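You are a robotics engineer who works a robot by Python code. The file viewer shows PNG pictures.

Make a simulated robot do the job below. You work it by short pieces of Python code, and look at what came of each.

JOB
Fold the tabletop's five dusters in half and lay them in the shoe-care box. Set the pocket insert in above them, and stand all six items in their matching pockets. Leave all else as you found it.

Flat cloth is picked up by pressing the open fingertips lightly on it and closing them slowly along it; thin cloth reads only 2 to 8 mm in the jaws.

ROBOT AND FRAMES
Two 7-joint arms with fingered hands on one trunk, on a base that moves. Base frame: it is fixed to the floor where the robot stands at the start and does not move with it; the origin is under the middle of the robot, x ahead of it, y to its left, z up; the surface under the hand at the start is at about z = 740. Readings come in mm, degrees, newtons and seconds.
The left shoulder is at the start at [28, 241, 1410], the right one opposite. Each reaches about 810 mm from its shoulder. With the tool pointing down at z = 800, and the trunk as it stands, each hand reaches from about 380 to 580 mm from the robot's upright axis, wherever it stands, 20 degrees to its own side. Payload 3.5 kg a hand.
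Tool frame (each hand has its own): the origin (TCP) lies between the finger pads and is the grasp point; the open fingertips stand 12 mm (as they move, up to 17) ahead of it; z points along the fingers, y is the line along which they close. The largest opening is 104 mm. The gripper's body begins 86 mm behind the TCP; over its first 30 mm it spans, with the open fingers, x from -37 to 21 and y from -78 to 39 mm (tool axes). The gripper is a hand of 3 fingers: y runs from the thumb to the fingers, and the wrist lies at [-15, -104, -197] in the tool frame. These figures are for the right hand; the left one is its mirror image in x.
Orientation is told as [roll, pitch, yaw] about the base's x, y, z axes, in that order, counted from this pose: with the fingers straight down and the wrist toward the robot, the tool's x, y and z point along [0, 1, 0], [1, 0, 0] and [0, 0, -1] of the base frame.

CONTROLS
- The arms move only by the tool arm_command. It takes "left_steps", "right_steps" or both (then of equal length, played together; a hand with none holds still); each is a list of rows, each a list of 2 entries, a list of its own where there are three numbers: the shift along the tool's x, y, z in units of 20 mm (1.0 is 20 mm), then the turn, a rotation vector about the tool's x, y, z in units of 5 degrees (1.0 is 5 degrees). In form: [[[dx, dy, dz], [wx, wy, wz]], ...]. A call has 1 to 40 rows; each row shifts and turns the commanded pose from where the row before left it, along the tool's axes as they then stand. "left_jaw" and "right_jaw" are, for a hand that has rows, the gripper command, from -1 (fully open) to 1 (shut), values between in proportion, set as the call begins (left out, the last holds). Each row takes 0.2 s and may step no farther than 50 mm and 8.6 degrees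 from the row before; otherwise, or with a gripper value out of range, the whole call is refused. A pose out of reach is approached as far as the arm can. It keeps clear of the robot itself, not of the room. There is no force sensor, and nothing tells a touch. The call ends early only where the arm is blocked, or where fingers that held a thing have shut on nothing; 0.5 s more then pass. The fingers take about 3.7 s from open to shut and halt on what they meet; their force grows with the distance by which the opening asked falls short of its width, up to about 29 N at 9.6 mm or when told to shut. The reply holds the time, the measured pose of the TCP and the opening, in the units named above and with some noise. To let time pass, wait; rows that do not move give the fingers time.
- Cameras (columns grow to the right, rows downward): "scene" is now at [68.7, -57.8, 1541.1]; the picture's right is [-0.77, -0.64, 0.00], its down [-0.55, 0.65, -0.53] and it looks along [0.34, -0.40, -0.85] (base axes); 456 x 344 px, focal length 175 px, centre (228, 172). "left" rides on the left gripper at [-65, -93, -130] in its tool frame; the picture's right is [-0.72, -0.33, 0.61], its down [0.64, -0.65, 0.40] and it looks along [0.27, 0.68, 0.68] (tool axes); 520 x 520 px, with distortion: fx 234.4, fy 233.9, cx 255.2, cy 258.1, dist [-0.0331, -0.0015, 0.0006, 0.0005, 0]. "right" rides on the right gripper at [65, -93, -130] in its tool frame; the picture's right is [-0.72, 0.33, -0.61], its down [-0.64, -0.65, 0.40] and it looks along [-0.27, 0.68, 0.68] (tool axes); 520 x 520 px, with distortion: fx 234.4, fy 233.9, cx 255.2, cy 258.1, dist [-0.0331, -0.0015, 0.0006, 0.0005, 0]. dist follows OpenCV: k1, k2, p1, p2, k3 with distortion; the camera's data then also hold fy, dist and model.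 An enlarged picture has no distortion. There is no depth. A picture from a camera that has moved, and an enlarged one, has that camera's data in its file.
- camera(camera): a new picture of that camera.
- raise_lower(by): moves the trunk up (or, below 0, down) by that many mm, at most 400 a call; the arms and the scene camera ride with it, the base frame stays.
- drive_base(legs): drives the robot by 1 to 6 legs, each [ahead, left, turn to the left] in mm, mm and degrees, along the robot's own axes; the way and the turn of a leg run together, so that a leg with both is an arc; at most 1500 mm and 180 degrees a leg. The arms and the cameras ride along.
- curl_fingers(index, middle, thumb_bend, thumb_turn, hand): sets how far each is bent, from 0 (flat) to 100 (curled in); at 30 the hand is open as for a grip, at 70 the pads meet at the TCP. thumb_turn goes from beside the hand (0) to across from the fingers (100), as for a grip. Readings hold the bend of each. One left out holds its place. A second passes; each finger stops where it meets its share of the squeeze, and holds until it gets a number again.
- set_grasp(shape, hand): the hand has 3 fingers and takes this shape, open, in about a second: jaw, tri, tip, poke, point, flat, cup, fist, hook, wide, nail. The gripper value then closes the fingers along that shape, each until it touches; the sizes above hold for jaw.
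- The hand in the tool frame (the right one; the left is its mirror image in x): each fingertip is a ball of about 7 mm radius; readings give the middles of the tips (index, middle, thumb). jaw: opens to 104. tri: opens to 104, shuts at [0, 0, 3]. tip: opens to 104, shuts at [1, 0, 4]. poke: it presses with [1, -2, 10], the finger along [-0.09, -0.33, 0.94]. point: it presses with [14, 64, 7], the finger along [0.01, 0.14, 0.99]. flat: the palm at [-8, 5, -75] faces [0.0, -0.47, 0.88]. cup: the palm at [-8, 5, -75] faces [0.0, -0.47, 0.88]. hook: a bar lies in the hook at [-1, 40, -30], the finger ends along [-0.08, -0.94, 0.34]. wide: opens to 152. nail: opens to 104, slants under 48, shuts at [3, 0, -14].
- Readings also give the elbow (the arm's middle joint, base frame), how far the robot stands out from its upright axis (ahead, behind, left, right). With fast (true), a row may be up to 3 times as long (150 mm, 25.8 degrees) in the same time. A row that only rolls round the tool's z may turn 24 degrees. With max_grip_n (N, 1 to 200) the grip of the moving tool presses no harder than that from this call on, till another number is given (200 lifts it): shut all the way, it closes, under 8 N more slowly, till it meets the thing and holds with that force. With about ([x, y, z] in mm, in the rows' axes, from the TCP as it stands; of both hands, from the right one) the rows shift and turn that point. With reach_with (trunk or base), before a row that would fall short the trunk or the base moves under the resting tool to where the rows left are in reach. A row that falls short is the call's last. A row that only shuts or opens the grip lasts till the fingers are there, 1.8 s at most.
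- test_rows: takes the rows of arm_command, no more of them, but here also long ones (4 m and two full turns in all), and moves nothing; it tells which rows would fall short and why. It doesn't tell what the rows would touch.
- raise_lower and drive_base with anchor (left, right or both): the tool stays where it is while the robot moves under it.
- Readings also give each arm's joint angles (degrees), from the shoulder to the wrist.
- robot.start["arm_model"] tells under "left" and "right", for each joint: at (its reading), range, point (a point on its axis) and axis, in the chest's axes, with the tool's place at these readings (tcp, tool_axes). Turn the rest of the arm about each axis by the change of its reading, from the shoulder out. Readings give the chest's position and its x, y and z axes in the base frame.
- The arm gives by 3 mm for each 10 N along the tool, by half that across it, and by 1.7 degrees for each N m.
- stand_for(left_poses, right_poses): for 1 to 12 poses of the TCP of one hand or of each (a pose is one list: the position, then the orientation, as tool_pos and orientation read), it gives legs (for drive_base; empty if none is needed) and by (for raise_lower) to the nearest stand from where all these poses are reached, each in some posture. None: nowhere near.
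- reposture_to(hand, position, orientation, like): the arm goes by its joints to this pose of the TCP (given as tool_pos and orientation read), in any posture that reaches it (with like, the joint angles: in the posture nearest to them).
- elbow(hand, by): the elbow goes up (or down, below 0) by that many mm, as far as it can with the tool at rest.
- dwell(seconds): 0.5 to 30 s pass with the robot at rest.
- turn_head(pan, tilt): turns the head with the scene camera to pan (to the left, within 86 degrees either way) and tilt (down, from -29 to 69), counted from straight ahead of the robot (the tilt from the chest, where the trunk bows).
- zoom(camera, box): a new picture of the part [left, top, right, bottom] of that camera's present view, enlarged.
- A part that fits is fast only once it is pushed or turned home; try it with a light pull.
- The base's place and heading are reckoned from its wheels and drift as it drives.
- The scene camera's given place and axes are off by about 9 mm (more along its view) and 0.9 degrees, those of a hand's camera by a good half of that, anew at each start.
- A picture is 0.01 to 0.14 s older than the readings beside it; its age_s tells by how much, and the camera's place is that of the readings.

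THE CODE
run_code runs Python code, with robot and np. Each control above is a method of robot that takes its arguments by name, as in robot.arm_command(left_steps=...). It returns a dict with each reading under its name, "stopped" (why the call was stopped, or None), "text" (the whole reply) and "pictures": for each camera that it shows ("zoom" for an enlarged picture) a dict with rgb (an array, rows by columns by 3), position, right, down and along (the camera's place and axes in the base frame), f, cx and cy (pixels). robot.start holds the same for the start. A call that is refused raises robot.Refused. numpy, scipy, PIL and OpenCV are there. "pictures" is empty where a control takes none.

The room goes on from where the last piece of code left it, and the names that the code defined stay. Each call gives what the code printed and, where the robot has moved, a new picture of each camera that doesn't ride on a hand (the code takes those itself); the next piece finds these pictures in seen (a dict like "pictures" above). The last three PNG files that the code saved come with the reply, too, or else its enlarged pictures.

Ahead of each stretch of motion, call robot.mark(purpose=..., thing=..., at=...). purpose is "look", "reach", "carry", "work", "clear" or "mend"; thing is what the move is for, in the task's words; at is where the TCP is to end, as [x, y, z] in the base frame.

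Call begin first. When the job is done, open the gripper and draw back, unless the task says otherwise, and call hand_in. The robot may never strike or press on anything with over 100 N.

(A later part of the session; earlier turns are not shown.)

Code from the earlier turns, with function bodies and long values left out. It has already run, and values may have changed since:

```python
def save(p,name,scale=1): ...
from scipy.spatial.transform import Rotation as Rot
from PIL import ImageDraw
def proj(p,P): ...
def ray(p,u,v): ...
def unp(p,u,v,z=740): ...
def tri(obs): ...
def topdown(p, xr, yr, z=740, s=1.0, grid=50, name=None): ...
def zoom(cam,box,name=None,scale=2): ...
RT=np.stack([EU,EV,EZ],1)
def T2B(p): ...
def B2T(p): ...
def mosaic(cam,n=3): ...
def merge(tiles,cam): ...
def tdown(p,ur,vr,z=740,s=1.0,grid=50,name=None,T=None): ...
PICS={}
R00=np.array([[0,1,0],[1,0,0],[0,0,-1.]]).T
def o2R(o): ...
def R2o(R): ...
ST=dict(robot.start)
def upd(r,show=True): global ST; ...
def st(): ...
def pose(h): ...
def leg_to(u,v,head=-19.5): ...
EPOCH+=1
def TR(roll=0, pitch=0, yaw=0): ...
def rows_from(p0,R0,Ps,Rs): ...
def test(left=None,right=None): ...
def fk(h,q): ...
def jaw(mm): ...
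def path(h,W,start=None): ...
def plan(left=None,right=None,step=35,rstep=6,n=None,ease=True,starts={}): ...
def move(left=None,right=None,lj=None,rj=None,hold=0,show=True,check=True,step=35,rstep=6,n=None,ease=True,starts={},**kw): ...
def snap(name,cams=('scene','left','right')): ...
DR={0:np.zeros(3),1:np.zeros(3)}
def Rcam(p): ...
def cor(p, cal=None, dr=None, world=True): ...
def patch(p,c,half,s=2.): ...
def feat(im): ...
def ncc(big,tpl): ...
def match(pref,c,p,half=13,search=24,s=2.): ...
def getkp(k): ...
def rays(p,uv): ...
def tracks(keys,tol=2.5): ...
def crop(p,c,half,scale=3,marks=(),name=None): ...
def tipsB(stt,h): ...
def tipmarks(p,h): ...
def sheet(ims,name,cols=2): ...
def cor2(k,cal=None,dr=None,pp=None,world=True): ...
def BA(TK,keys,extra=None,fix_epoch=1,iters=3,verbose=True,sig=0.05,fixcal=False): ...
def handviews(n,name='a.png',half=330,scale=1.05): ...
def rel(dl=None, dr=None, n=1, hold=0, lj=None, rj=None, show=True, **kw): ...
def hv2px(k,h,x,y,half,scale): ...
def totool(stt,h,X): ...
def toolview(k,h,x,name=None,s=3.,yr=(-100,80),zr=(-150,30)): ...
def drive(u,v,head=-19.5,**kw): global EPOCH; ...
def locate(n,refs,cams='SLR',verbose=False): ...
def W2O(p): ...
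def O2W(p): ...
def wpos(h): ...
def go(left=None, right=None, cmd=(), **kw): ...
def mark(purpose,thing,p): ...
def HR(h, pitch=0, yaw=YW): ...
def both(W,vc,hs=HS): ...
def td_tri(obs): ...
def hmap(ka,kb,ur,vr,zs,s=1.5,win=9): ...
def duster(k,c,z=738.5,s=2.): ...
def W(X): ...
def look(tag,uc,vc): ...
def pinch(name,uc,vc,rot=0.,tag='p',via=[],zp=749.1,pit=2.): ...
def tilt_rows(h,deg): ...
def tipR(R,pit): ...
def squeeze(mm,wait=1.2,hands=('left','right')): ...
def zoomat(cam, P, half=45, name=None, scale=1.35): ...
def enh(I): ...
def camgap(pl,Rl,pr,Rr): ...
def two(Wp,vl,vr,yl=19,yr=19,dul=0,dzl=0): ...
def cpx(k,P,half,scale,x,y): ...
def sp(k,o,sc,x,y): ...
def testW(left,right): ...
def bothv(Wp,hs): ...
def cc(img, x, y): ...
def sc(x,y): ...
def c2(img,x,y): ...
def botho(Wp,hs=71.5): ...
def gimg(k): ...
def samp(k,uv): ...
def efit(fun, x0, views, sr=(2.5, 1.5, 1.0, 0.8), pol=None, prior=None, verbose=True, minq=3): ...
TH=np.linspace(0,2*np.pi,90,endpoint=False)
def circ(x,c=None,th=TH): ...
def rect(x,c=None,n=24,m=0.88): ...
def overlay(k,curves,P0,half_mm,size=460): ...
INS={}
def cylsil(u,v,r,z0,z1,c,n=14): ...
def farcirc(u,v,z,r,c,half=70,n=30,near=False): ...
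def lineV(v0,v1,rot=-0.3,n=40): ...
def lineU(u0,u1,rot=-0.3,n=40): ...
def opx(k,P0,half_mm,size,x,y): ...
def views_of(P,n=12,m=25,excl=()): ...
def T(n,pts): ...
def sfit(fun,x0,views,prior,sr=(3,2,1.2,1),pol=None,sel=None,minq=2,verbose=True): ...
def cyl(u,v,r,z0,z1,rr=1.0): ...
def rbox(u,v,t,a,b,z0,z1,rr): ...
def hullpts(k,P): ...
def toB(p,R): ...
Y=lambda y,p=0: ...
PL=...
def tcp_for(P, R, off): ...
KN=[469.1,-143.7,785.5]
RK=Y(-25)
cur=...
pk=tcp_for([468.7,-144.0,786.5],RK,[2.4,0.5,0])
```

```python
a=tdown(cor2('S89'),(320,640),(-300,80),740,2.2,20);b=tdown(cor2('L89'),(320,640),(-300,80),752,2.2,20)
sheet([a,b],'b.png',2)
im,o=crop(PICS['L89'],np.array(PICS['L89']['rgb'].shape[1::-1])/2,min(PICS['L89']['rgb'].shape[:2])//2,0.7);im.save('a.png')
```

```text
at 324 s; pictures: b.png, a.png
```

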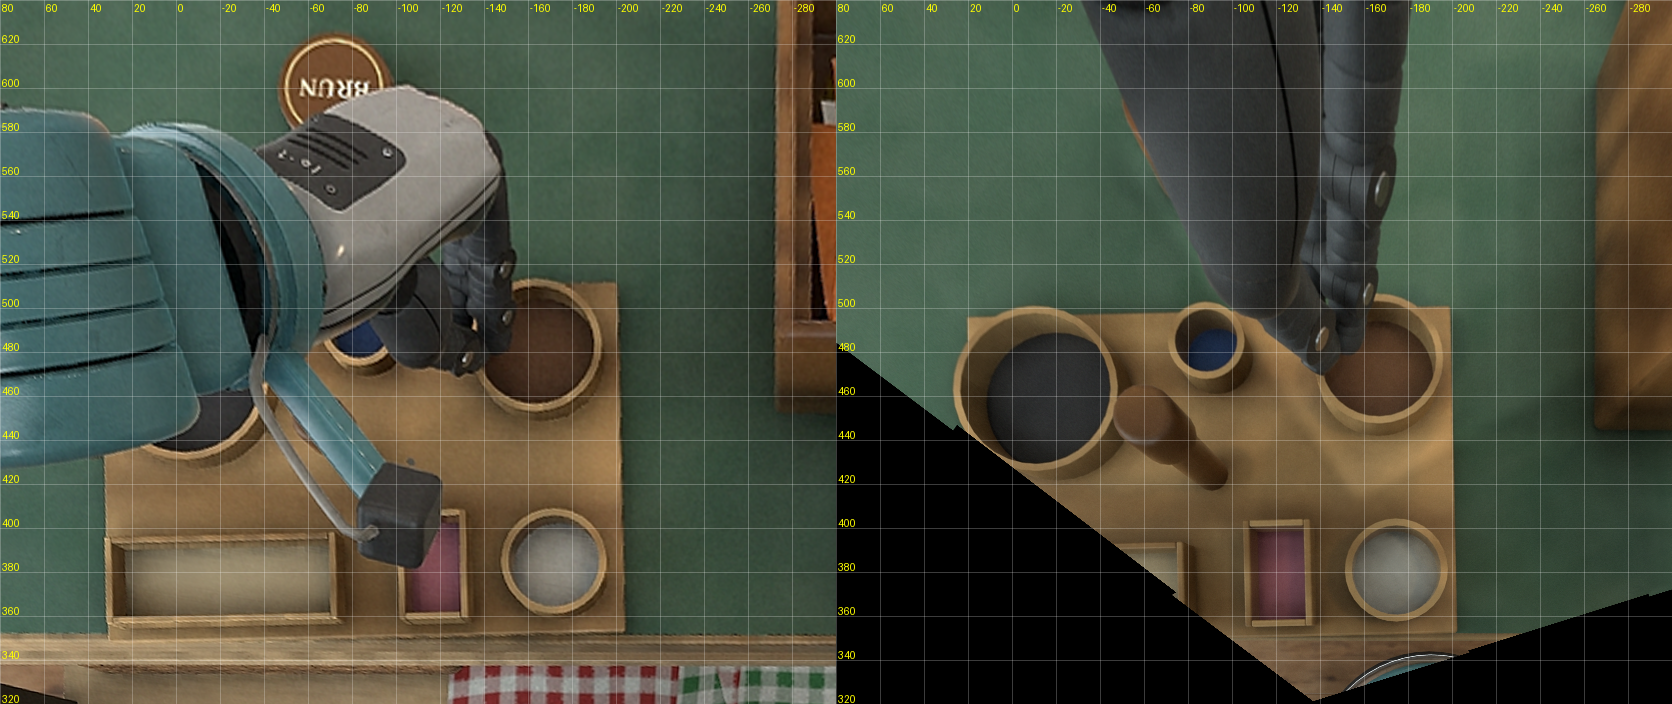

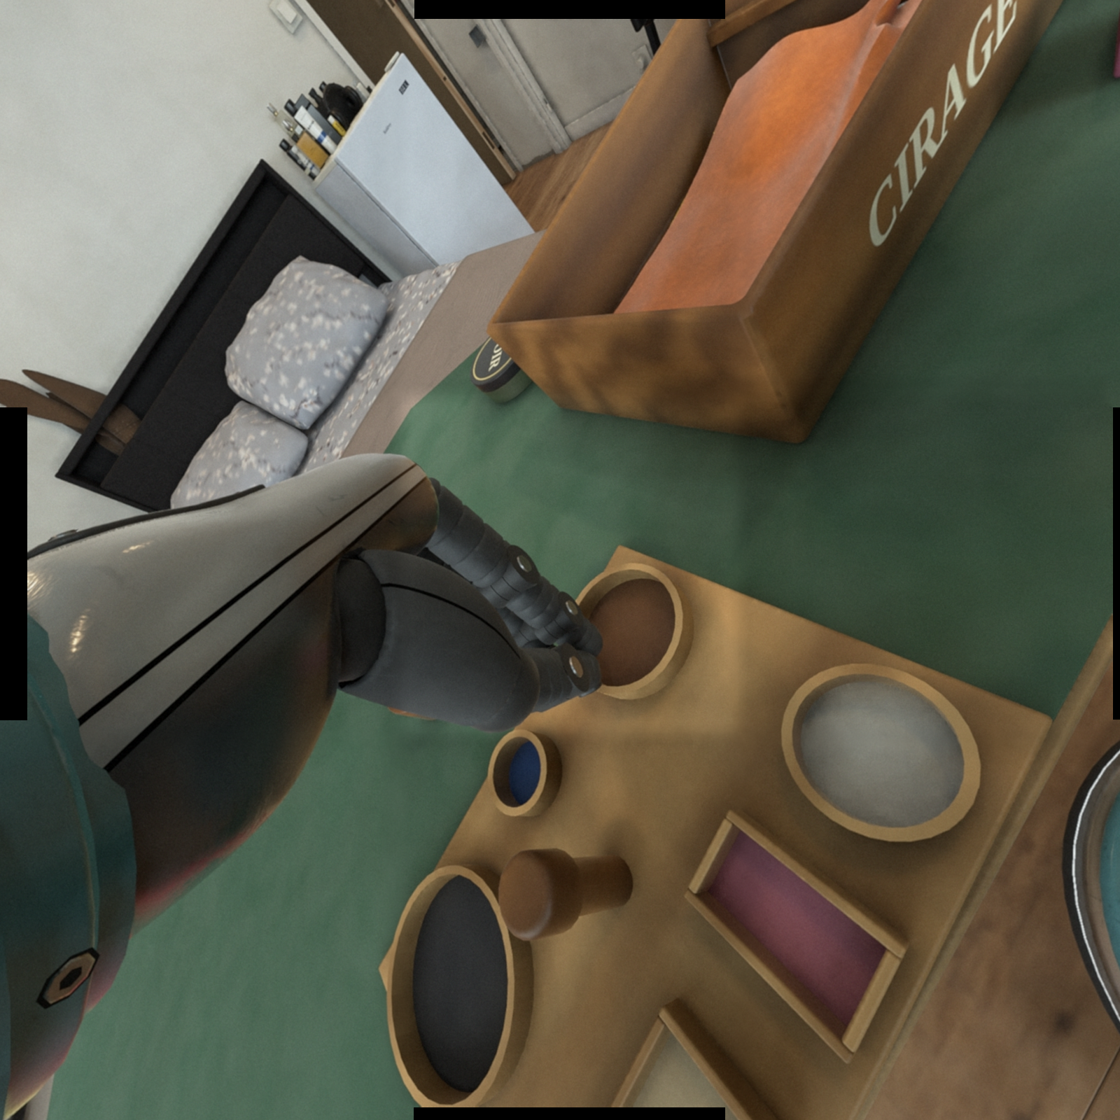

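```python
C0=np.array([469.2,-143.7,0]);ROT0=-0.1
def ins_local():
    P=[];N=[]
    for n in('black','blue','brown','white'):
        p,nn=circ(INS[n]);P.append(p);N.append(nn)
    for n in('brush','pink'):
        p,nn=rect(INS[n]);P.append(p);N.append(nn)
    return np.concatenate(P)-C0-[0,0,737],np.concatenate(N)
IP,IN_=ins_local()
def insT(x,P):  # x: u,v,z of the plate's underside centre, yaw, pitch (about v), roll (about u)
    Rm=Rot.from_euler('zyx',[x[3],x[4],x[5]],degrees=True).as_matrix();return P@Rm.T+np.array(x[:3])
def insf(x,c=None):
    Rm=Rot.from_euler('zyx',[x[3],x[4],x[5]],degrees=True).as_matrix();return IP@Rm.T+np.array(x[:3]),IN_@Rm.T
xi=efit(insf,[430.5,-85,737,1.0,0,0],['S89','L89'],pol=[.6,.5,.3],prior=[10,10,.1,5,.05,.05],sr=(2.5,1.5,1,1))
RK=Y(-70)
kn=insT(xi,np.array([[-0.2,-0.1,34.5]]))[0];pk=tcp_for(kn,RK,[2.4,0.5,0]);print(pk)
print(testW([([466,-146,822],Y(-30)),(pk+[0,0,52],RK),(pk,RK),(pk+[3,0,25],RK),(pk+[40,-30,75],RK),(pk+[70,-70,95],RK),([539,-400,866],RK),([539,-400,827],RK)],None))
mark('mend','pocket insert',pk)
r=go(left=[([464,-143,815],Y(-32)),(pk+[0,0,52],RK)],lj=jaw(44),step=20,max_grip_n=7)
snap('90')
xi=efit(insf,xi,['L90'],pol=[.6,.5,.3],prior=[10,10,.1,5,.05,.05],sr=(1.5,1,1))
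knobc=lambda x:[insT(x,circ([-0.2,-0.1,z,r])[0]) for z,r in((3.5,8),(40,11),(52.5,11))]
sheet([overlay('L90',[insf(xi)[0]]+knobc(xi),kn,60,690),overlay('S90',[insf(xi)[0]]+knobc(xi),kn,130,690)],'a.png')
print(wpos('left'),ST['left_opening'],ST['left_fingertips'])
```

```text
[429.6, -85.3, 737.1, 1.4, 0.2, -0.0] med 0.22 {'S89': 414, 'L89': 455}
[427.1 -85.8 771.6]
every row is in reach
t 326.3 stopped: None | base [-24.5, -273.4, -19.1] chest [51.5, -299.8, 1099.4] pitch 13.2 travel [-193.0, 561.0] out [520.0, 240.0, 580.0, 600.0]
  left uvz [432.  -94.7 823.7] ori [-0.1, -0.6, -89.8] open 42.4 bend [53.0, 53.0, 54.0, 100.0] q [80.6, 72.7, -84.1, 139.4, 76.5, -47.4, -4.4] elb [ 277.1  254.1 1053. ]
  right uvz [ 531.3 -588.8  899.6] ori [0.3, 0.2, -8.1] open 21.2 bend [62.0, 62.0, 62.0, 100.0] q [86.9, 85.6, -72.6, 131.7, 67.6, -61.8, 39.8] elb [ 218.  -804.4 1089. ]
   err left [-0.3 -0.6  0.1]
[427.9, -85.1, 737.3, 1.3, -0.1, -0.1] med 0.08 {'L90': 470}
[426.7 -86.4 823.7] 42.4 [[-6.0, 29.4, 3.7], [10.8, 29.0, 4.3], [0.7, -30.9, 2.9]]
at 326 s; pictures: scene, a.png
```

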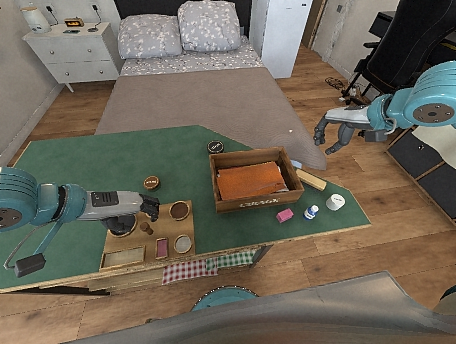

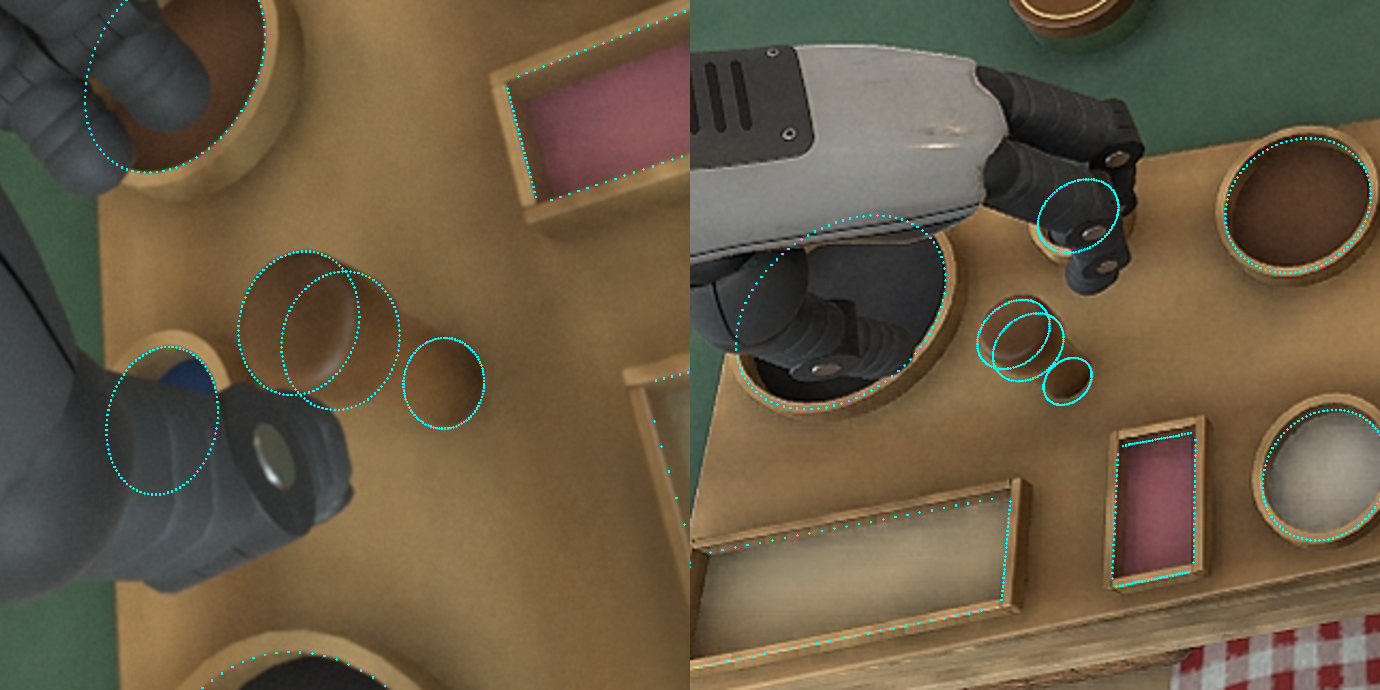

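```python
def tipsW(k,h):
    s=PICS[k]['state'];R=Rot.from_euler('xyz',s[h+'_orientation'],degrees=True).as_matrix()@R00
    return np.array(s[h+'_tool_pos'])+np.array(s[h+'_fingertips'])@R.T
def tipov(k,h,half_mm=55,size=690):
    q=cor2(k,world=False);Tp=tipsW(k,h);c0=Tp.mean(0);c=proj(q,c0)[0];d=np.linalg.norm(c0-q['position'])/q['f'];half=int(half_mm/d)
    im,o=crop(PICS[k],c,half,size/2/half);s=im.size[0]/2/half;D=ImageDraw.Draw(im)
    for t in Tp:
        v=t-q['position'];v/=np.linalg.norm(v);a=np.cross(v,[0,0,1]);a/=np.linalg.norm(a);b=np.cross(v,a)
        for p in proj(q,t+7*(np.cos(TH[::2])[:,None]*a+np.sin(TH[::2])[:,None]*b)):
            x,y=(p[0]-o[0]+.5)*s,(p[1]-o[1]+.5)*s;D.ellipse([x-.8,y-.8,x+.8,y+.8],fill=(0,255,255))
    return im.resize((size,size))
sheet([tipov('L90','left'),tipov('S90','left'),tipov('R79','left'),tipov('L79','right')],'a.png')
```

```text
at 326 s; pictures: a.png
```

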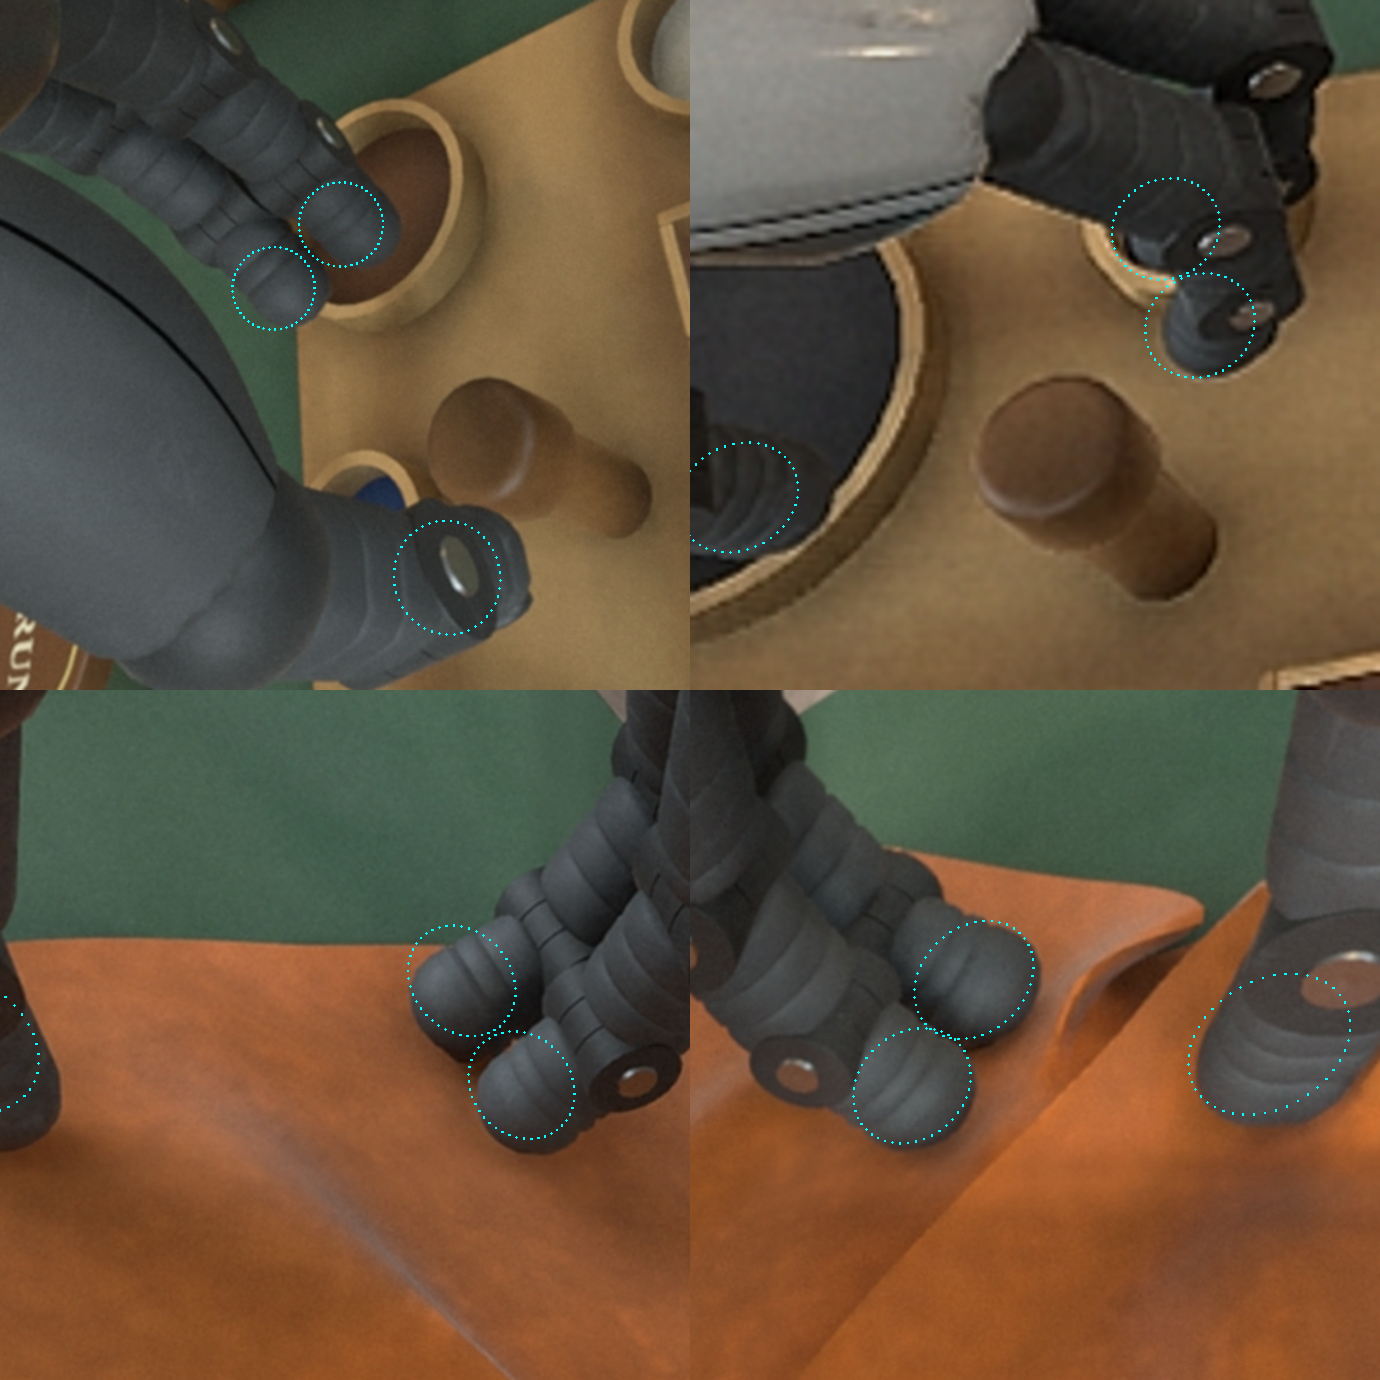

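```python
kn=insT(xi,np.array([[-0.2,-0.1,35.8]]))[0];pk=tcp_for(kn,RK,[1.6,0.5,0]);print(pk)
r=go(left=[(pk+[0,0,25],RK),(pk,RK)],lj=jaw(32),step=14)
snap('91')
xi2=efit(insf,xi,['L91'],pol=[.6,.5,.3],prior=[10,10,.1,5,.05,.05],sr=(1.5,1,1))
def intool(P,h):
    p,R=pose(h);return (T2B(W2O(P))-p)@R
print('knob in tool',intool(insT(xi2,np.array([[-0.2,-0.1,30]]))[0],'left'),ST['left_fingertips'],ST['left_opening'])
sheet([overlay('L91',[insf(xi2)[0]]+knobc(xi2),kn,45,690),overlay('S91',[insf(xi2)[0]]+knobc(xi2),kn,60,690)],'a.png')
```

```text
[425.9 -85.2 773.1]
t 327.9 stopped: None | base [-24.5, -273.4, -19.1] chest [51.4, -299.7, 1099.4] pitch 13.2 travel [-193.0, 561.0] out [520.0, 240.0, 580.0, 600.0]
  left uvz [431.1 -92.7 772.6] ori [0.0, 0.6, -89.8] open 31.2 bend [58.0, 58.0, 58.0, 100.0] q [73.9, 70.2, -87.5, 135.3, 67.7, -43.3, -4.5] elb [ 281.   249.1 1033. ]
  right uvz [ 531.3 -588.7  899.7] ori [0.3, 0.2, -8.1] open 21.2 bend [62.0, 62.0, 62.0, 100.0] q [86.9, 85.6, -72.6, 131.7, 67.6, -61.8, 39.8] elb [ 218.  -804.4 1089. ]
   err left [-0.1  0.8 -0.5]
[428.1, -85.1, 737.2, 1.4, -0.0, -0.1] med 0.09 {'L91': 381}
knob in tool [1.7 1.5 5.4] [[-5.4, 23.4, 3.8], [11.0, 22.9, 3.9], [-0.2, -23.8, 3.7]] 31.2
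at 328 s; pictures: scene, a.png
```

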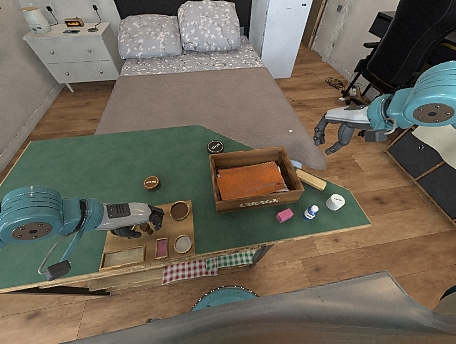

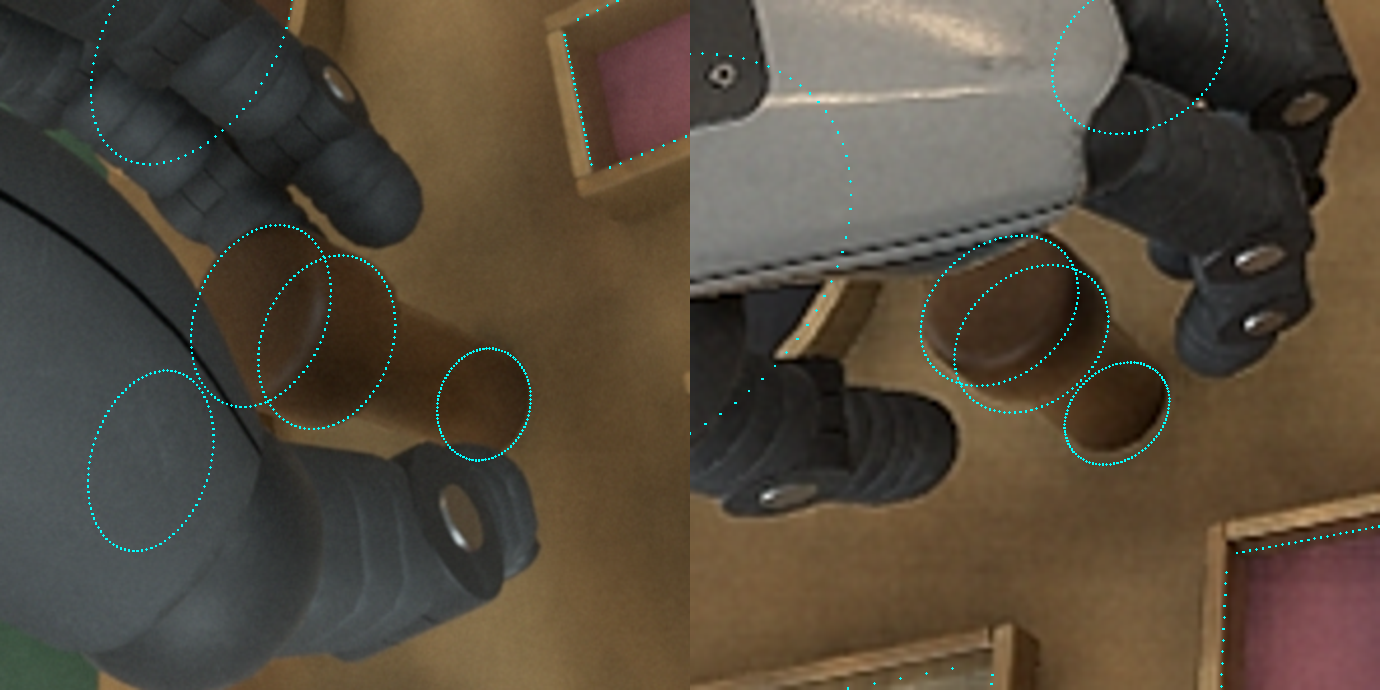

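```python
r=rel([0,0,0.01],None,lj=1,max_grip_n=7)
snap('92')
xi3=efit(insf,xi2,['L92'],pol=[.6,.5,.3],prior=[10,10,3,5,2,2],sr=(3,2,1,1))
print('knob in tool',intool(insT(xi3,np.array([[-0.2,-0.1,30]]))[0],'left'),ST['left_fingertips'],ST['left_opening'],ST['left_bend'])
sheet([overlay('L92',[insf(xi3)[0]]+knobc(xi3),kn,60,690),overlay('S92',[insf(xi3)[0]],kn,60,690)],'a.png')
```

```text
t 329.6 stopped: None | base [-24.5, -273.4, -19.1] chest [51.4, -299.7, 1099.4] pitch 13.2 travel [-193.0, 561.0] out [520.0, 240.0, 580.0, 600.0]
  left uvz [430.7 -92.6 772.3] ori [0.0, 0.5, -89.8] open 8.8 bend [69.0, 66.0, 66.0, 100.0] q [73.9, 70.3, -87.6, 135.3, 67.6, -43.2, -4.5] elb [ 281.   249.1 1033. ]
  right uvz [ 531.3 -588.6  899.7] ori [0.3, 0.2, -8.1] open 21.2 bend [62.0, 62.0, 62.0, 100.0] q [86.9, 85.6, -72.6, 131.7, 67.6, -61.8, 39.8] elb [ 218.  -804.4 1089. ]
  tips [[-5.5, 8.4, 4.2], [11.1, 11.9, 4.0], [-1.2, -11.7, 3.0]] [[6.0, 17.7, 4.6], [-11.2, 18.4, 4.7], [0.3, -18.5, 2.4]]
[429.1, -84.9, 737.2, 1.3, 0.0, -0.1] med 0.08 {'L92': 401}
knob in tool [3.  1.9 5. ] [[-5.5, 8.4, 4.2], [11.1, 11.9, 4.0], [-1.2, -11.7, 3.0]] 8.8 [69.0, 66.0, 66.0, 100.0]
at 330 s; pictures: scene, a.png
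```

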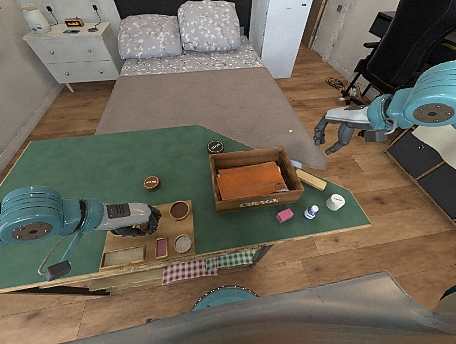

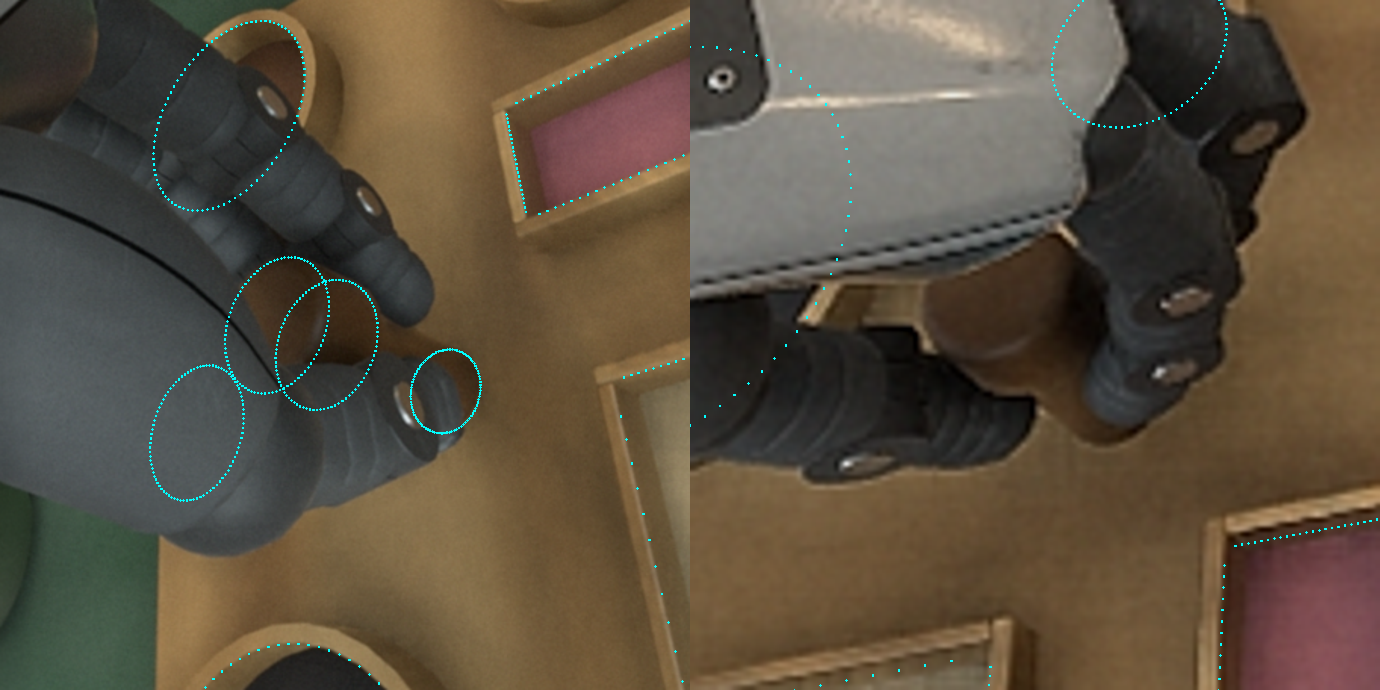

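```python
mark('carry','pocket insert',[539,-400,828])
p0=wpos('left')
r=go(left=[(p0+[0,0,6],RK),(p0+[6,0,30],RK)],step=6)
snap('93')
xi4=efit(insf,xi3+[6,0,30,0,0,0],['L93','S93'],pol=[.6,.5,.3],prior=[10,10,10,5,5,5],sr=(4,3,2,1,1))
xi4=efit(insf,xi4,['L93'],pol=[.6,.5,.3],prior=[10,10,10,5,5,5],sr=(2,1,1))
print('knob in tool',intool(insT(xi4,np.array([[-0.2,-0.1,30]]))[0],'left'),ST['left_fingertips'],ST['left_opening'],ST['left_bend'])
sheet([overlay('L93',[insf(xi4)[0]]+knobc(xi4),kn+[6,0,30],80,690),overlay('S93',[insf(xi4)[0]],kn+[6,0,10],140,690)],'a.png')
```

```text
t 331.5 stopped: None | base [-24.5, -273.4, -19.1] chest [51.7, -299.8, 1098.9] pitch 13.2 travel [-193.0, 561.0] out [520.0, 240.0, 580.0, 600.0]
  left uvz [437.1 -92.8 802.2] ori [0.2, -0.1, -89.8] open 7.2 bend [70.0, 66.0, 67.0, 100.0] q [80.2, 71.5, -87.8, 137.0, 73.4, -45.0, -5.0] elb [ 281.9  252.6 1047. ]
  right uvz [ 531.4 -588.7  899.7] ori [0.3, 0.2, -8.1] open 21.2 bend [62.0, 62.0, 62.0, 100.0] q [87.0, 85.7, -72.5, 131.7, 67.6, -61.9, 39.8] elb [ 218.  -804.4 1089. ]
   err left [ 0.3 -0.2 -0.1]
[438.2, -84.0, 766.0, 0.1, 1.3, 0.3] med 0.28 {'L93': 245, 'S93': 430}
[436.7, -84.0, 766.4, 0.1, 0.9, 0.5] med 0.07 {'L93': 401}
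knob in tool [4.9 1.7 5.8] [[-5.4, 7.6, 4.3], [10.5, 12.8, 4.1], [-0.5, -10.8, 3.0]] 7.2 [70.0, 66.0, 67.0, 100.0]
at 332 s; pictures: scene, a.png
```

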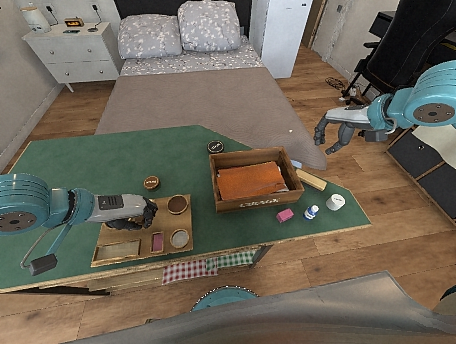

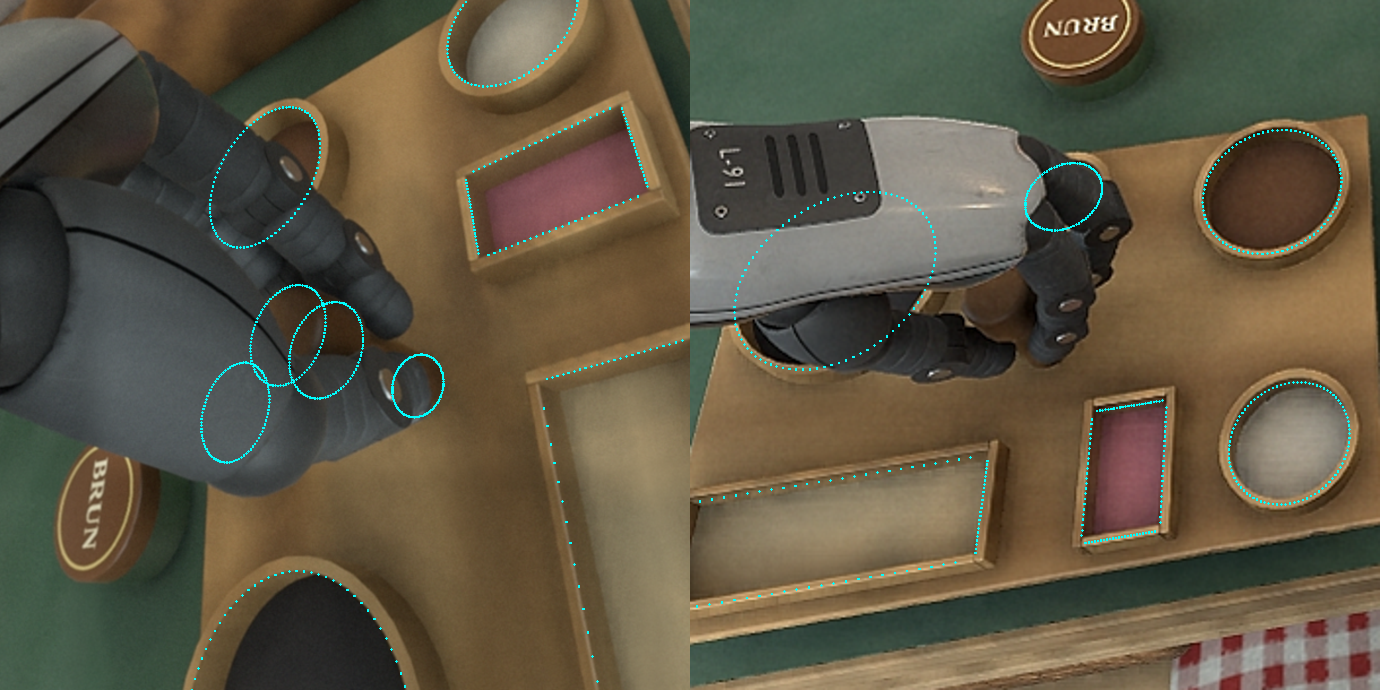

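```python
r=upd(robot.curl_fingers(hand='left',index=67.5,middle=68,thumb_bend=68))
snap('94',('left',))
xi5=efit(insf,xi4,['L94'],pol=[.6,.5,.3],prior=[10,10,10,5,5,5],sr=(4,3,2,1,1))
print('knob in tool',intool(insT(xi5,np.array([[-0.2,-0.1,30]]))[0],'left'),ST['left_fingertips'],ST['left_opening'],ST['left_bend'])
overlay('L94',[insf(xi5)[0]]+knobc(xi5),kn+[6,0,30],80,900).save('a.png')
```

```text
t 332.4 stopped: None | base [-24.5, -273.4, -19.1] chest [51.7, -299.8, 1098.9] pitch 13.2 travel [-193.0, 561.0] out [520.0, 240.0, 580.0, 600.0]
  left uvz [437.2 -92.8 802.1] ori [0.2, -0.2, -89.8] open 8.0 bend [67.0, 63.0, 69.0, 100.0] q [80.2, 71.5, -87.8, 136.9, 73.4, -45.0, -5.1] elb [ 281.9  252.6 1047. ]
  right uvz [ 531.4 -588.7  899.6] ori [0.3, 0.2, -8.1] open 21.2 bend [62.0, 62.0, 62.0, 100.0] q [87.0, 85.7, -72.5, 131.7, 67.6, -61.9, 39.8] elb [ 218.  -804.4 1089. ]
[437.1, -82.5, 762.3, -3.2, 3.8, 3.9] med 0.08 {'L94': 393}
knob in tool [ 6.5  2.6 10. ] [[-6.1, 10.6, 4.3], [10.7, 15.1, 5.1], [1.6, -11.4, 4.0]] 8.0 [67.0, 63.0, 69.0, 100.0]
at 332 s; pictures: scene, a.png
```

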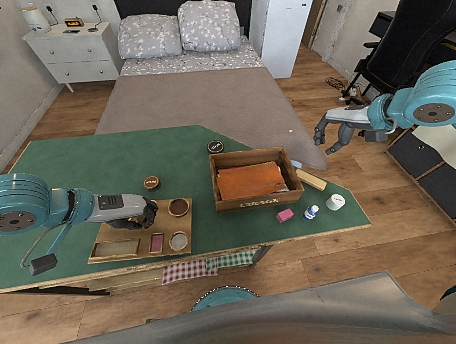

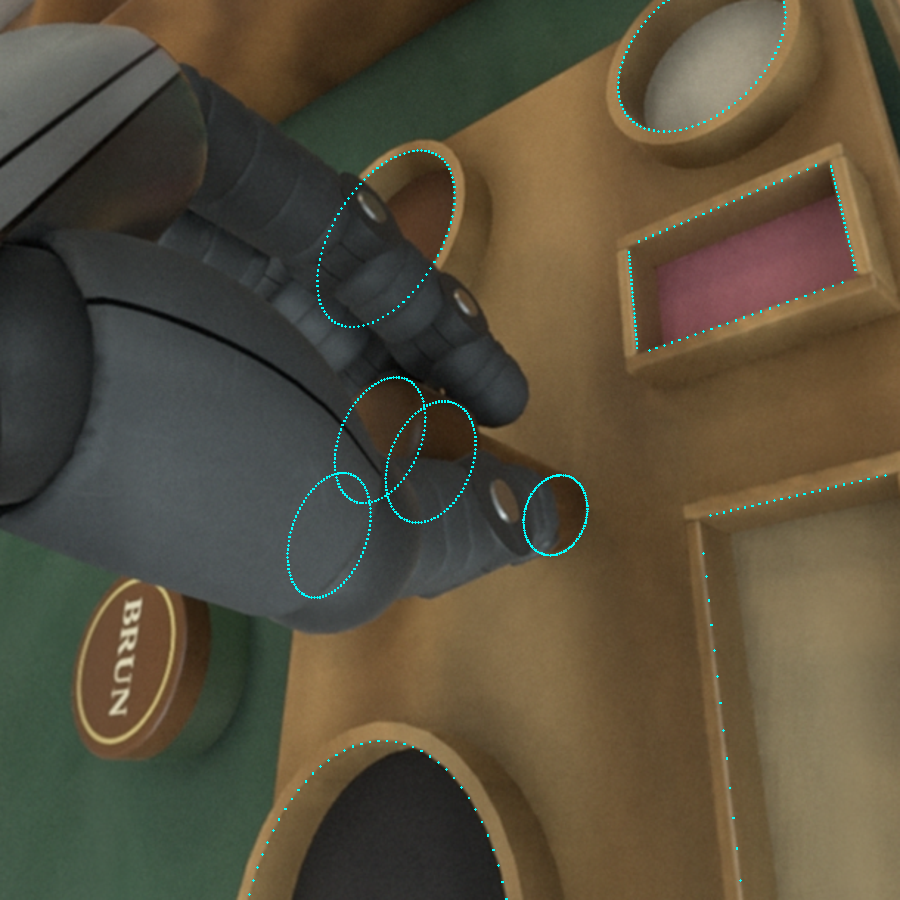

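```python
mark('mend','pocket insert',[446,-86,774])
p0=wpos('left')
r=go(left=[(p0+[10,0,-12],RK),(p0+[13,0,-26],RK)],step=7)
r=go(left=[(p0+[14,0,-29],RK)],cmd=('left',),lj=jaw(28),hold=3,max_grip_n=12)
snap('95')
xi6=efit(insf,[450,-83,737,-2,0,0],['L95'],pol=[.6,.5,.3],prior=[10,10,.1,5,.05,.05],sr=(5,4,3,2,1,1))
xs6=efit(insf,xi6,['S95'],pol=[.6,.5,.3],prior=[10,10,.1,5,.05,.05],sr=(3,2,1,1))
print('knob in tool',intool(insT(xi6,np.array([[-0.2,-0.1,30]]))[0],'left'),intool(insT(xs6,np.array([[-0.2,-0.1,30]]))[0],'left'),ST['left_fingertips'],ST['left_opening'],ST['left_bend'])
sheet([overlay('L95',[insf(xi6)[0]]+knobc(xi6),xi6[:3]+[0,0,35],70,690),overlay('S95',[insf(xs6)[0]],xi6[:3],140,690)],'a.png')
```

```text
t 334.2 stopped: None | base [-24.5, -273.4, -19.1] chest [51.6, -299.7, 1098.9] pitch 13.2 travel [-193.0, 561.0] out [520.0, 240.0, 570.0, 600.0]
  left uvz [450.  -92.7 776.6] ori [-0.2, 0.0, -90.3] open 8.0 bend [67.0, 63.0, 69.0, 100.0] q [77.7, 68.8, -89.0, 131.6, 73.2, -42.6, -8.6] elb [ 291.8  245.5 1036. ]
  right uvz [ 531.3 -588.7  899.7] ori [0.3, 0.2, -8.1] open 21.2 bend [62.0, 62.0, 62.0, 100.0] q [87.0, 85.7, -72.5, 131.7, 67.6, -61.9, 39.8] elb [ 218.  -804.4 1089. ]
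   err left [-0.2  0.2  0.5]
t 335.5 stopped: None | base [-24.5, -273.4, -19.1] chest [51.6, -299.8, 1098.9] pitch 13.2 travel [-193.0, 561.0] out [520.0, 240.0, 570.0, 600.0]
  left uvz [451.1 -92.9 773.6] ori [-0.2, 0.1, -90.3] open 29.6 bend [60.0, 59.0, 59.0, 100.0] q [77.4, 68.4, -89.1, 131.1, 72.9, -42.4, -8.7] elb [ 292.1  244.5 1035. ]
  right uvz [ 531.3 -588.7  899.6] ori [0.3, 0.2, -8.1] open 21.2 bend [62.0, 62.0, 62.0, 100.0] q [87.0, 85.7, -72.5, 131.7, 67.6, -61.9, 39.8] elb [ 218.  -804.4 1089. ]
   err left [-0.1  0.   0.5]
[452.5, -85.4, 737.4, -4.6, 0.0, -0.1] med 0.07 {'L95': 407}
[454.9, -85.0, 736.4, -4.6, -0.1, -0.1] med 0.29 {'S95': 425}
knob in tool [5.8 3.2 6.2] [8.1 3.6 7.2] [[-6.0, 20.8, 3.7], [11.0, 22.0, 3.5], [0.8, -21.7, 3.2]] 29.6 [60.0, 59.0, 59.0, 100.0]
at 335 s; pictures: scene, a.png
```

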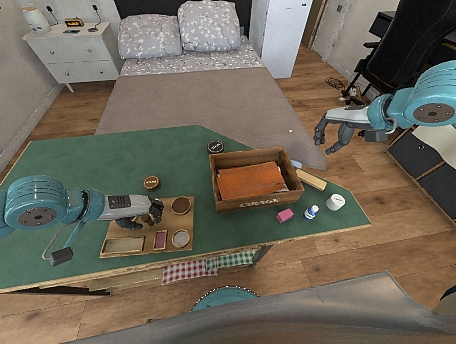

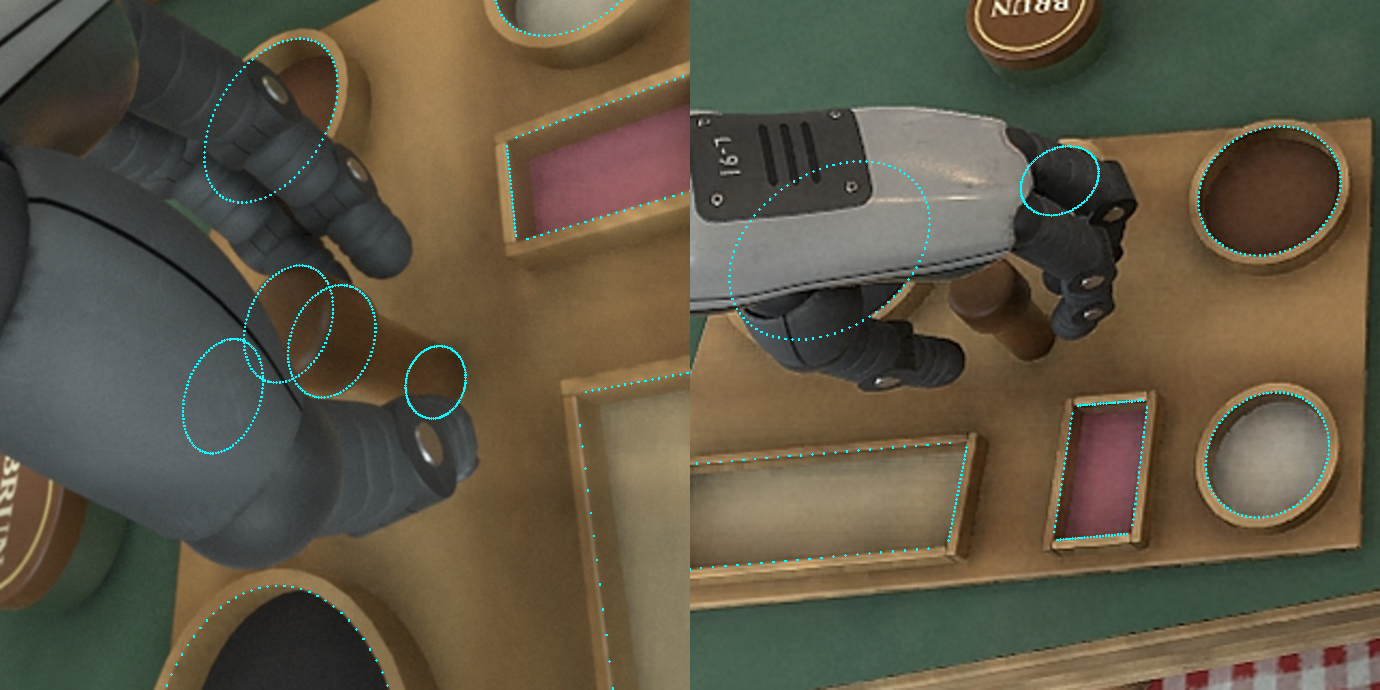

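```python
kn=insT(xi6,np.array([[-0.2,-0.1,36.8]]))[0];pk=tcp_for(kn,RK,[-0.2,1.8,0]);print(pk)
r=go(left=[(pk,RK)],step=6)
r=rel([0,0,0.01],None,lj=jaw(6.5),hold=4)
snap('96',('left',))
xi7=efit(insf,xi6,['L96'],pol=[.6,.5,.3],prior=[10,10,3,5,2,2],sr=(3,2,1,1))
print('knob in tool',intool(insT(xi7,np.array([[-0.2,-0.1,30]]))[0],'left'),ST['left_fingertips'],ST['left_opening'],ST['left_bend'])
overlay('L96',[insf(xi7)[0]]+knobc(xi7),kn,60,800).save('a.png')
```

```text
[451.8 -83.6 774.2]
t 336.3 stopped: None | base [-24.5, -273.4, -19.1] chest [51.6, -299.8, 1098.9] pitch 13.2 travel [-193.0, 561.0] out [520.0, 240.0, 570.0, 600.0]
  left uvz [457.6 -91.6 773.6] ori [0.1, -0.1, -89.8] open 29.6 bend [60.0, 59.0, 59.0, 100.0] q [77.4, 68.2, -88.8, 130.2, 73.1, -42.1, -9.0] elb [ 293.4  243.9 1034.1]
  right uvz [ 531.3 -588.7  899.7] ori [0.3, 0.2, -8.1] open 21.2 bend [62.0, 62.0, 62.0, 100.0] q [87.0, 85.7, -72.5, 131.7, 67.6, -61.9, 39.8] elb [ 218.  -804.4 1089. ]
   err left [ 0.5  0.6 -0.6]
t 338.8 stopped: None | base [-24.5, -273.4, -19.1] chest [51.5, -299.7, 1098.9] pitch 13.2 travel [-193.0, 561.0] out [520.0, 240.0, 570.0, 600.0]
  left uvz [457.2 -91.9 773.8] ori [0.1, -0.2, -89.8] open 8.4 bend [66.0, 68.0, 67.0, 100.0] q [77.3, 68.3, -88.8, 130.3, 73.0, -42.1, -8.9] elb [ 293.1  244.9 1034. ]
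  right uvz [ 531.2 -588.8  899.7] ori [0.3, 0.2, -8.1] open 21.2 bend [62.0, 62.0, 62.0, 100.0] q [87.0, 85.7, -72.5, 131.7, 67.6, -61.9, 39.8] elb [ 218.  -804.4 1089. ]
  tips [[-5.9, 11.9, 4.0], [9.9, 9.7, 3.7], [0.0, -11.2, 3.4]] [[6.0, 17.7, 4.6], [-11.2, 18.4, 4.7], [0.3, -18.5, 2.4]]
[452.8, -85.6, 737.3, -4.5, 0.1, -0.1] med 0.07 {'L96': 418}
knob in tool [-0.1  2.4  6.5] [[-5.9, 11.9, 4.0], [9.9, 9.7, 3.7], [0.0, -11.2, 3.4]] 8.4 [66.0, 68.0, 67.0, 100.0]
at 339 s; pictures: scene, a.png
```

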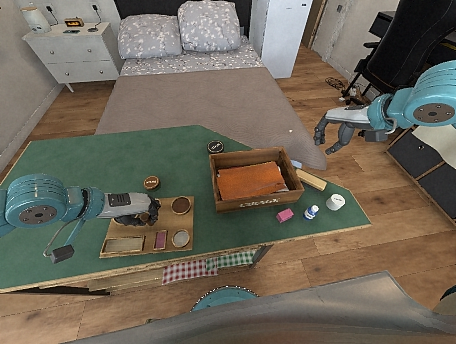

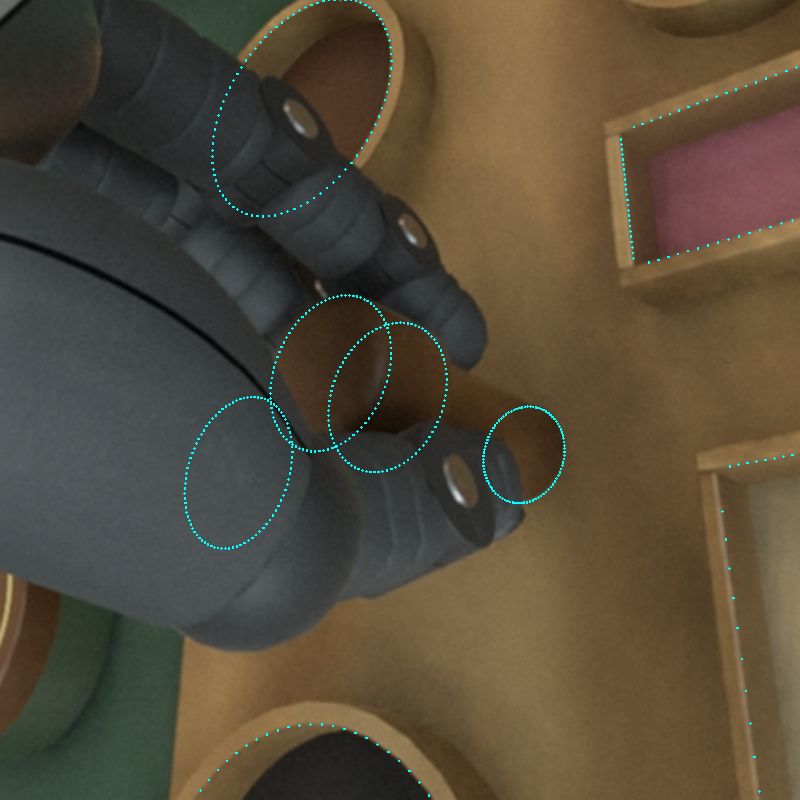

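```python
mark('carry','pocket insert',[539,-400,828])
p0=wpos('left')
r=go(left=[(p0+[0,0,6],RK),(p0+[3,0,32],RK)],step=7)
snap('97',('left',))
xi8=efit(insf,xi7+[3,0,31,0,0,0],['L97'],pol=[.6,.5,.3],prior=[10,10,10,5,5,5],sr=(4,3,2,1,1))
print('knob in tool',intool(insT(xi8,np.array([[-0.2,-0.1,30]]))[0],'left'),ST['left_fingertips'],ST['left_opening'],ST['left_bend'])
overlay('L97',[insf(xi8)[0]]+knobc(xi8),kn+[3,0,32],80,800).save('a.png')
```

```text
t 340.7 stopped: None | base [-24.5, -273.4, -19.1] chest [51.7, -299.8, 1098.9] pitch 13.2 travel [-193.0, 561.0] out [520.0, 240.0, 580.0, 600.0]
  left uvz [460.2 -92.2 805.7] ori [-0.3, 0.1, -89.8] open 8.4 bend [66.0, 68.0, 67.0, 100.0] q [81.0, 69.0, -85.9, 132.1, 78.5, -46.4, -8.9] elb [ 293.7  246.2 1045. ]
  right uvz [ 531.4 -588.7  899.6] ori [0.3, 0.2, -8.1] open 21.2 bend [62.0, 62.0, 62.0, 100.0] q [87.0, 85.7, -72.5, 131.7, 67.6, -61.9, 39.8] elb [ 218.  -804.4 1089. ]
   err left [-0.  -0.3 -0.1]
[455.1, -85.1, 769.1, -4.1, 1.5, 2.2] med 0.08 {'L97': 403}
knob in tool [-0.1  2.8  6.6] [[-5.9, 11.9, 4.0], [10.8, 10.8, 4.0], [0.0, -11.2, 3.4]] 8.4 [66.0, 68.0, 67.0, 100.0]
at 341 s; pictures: scene, a.png
```

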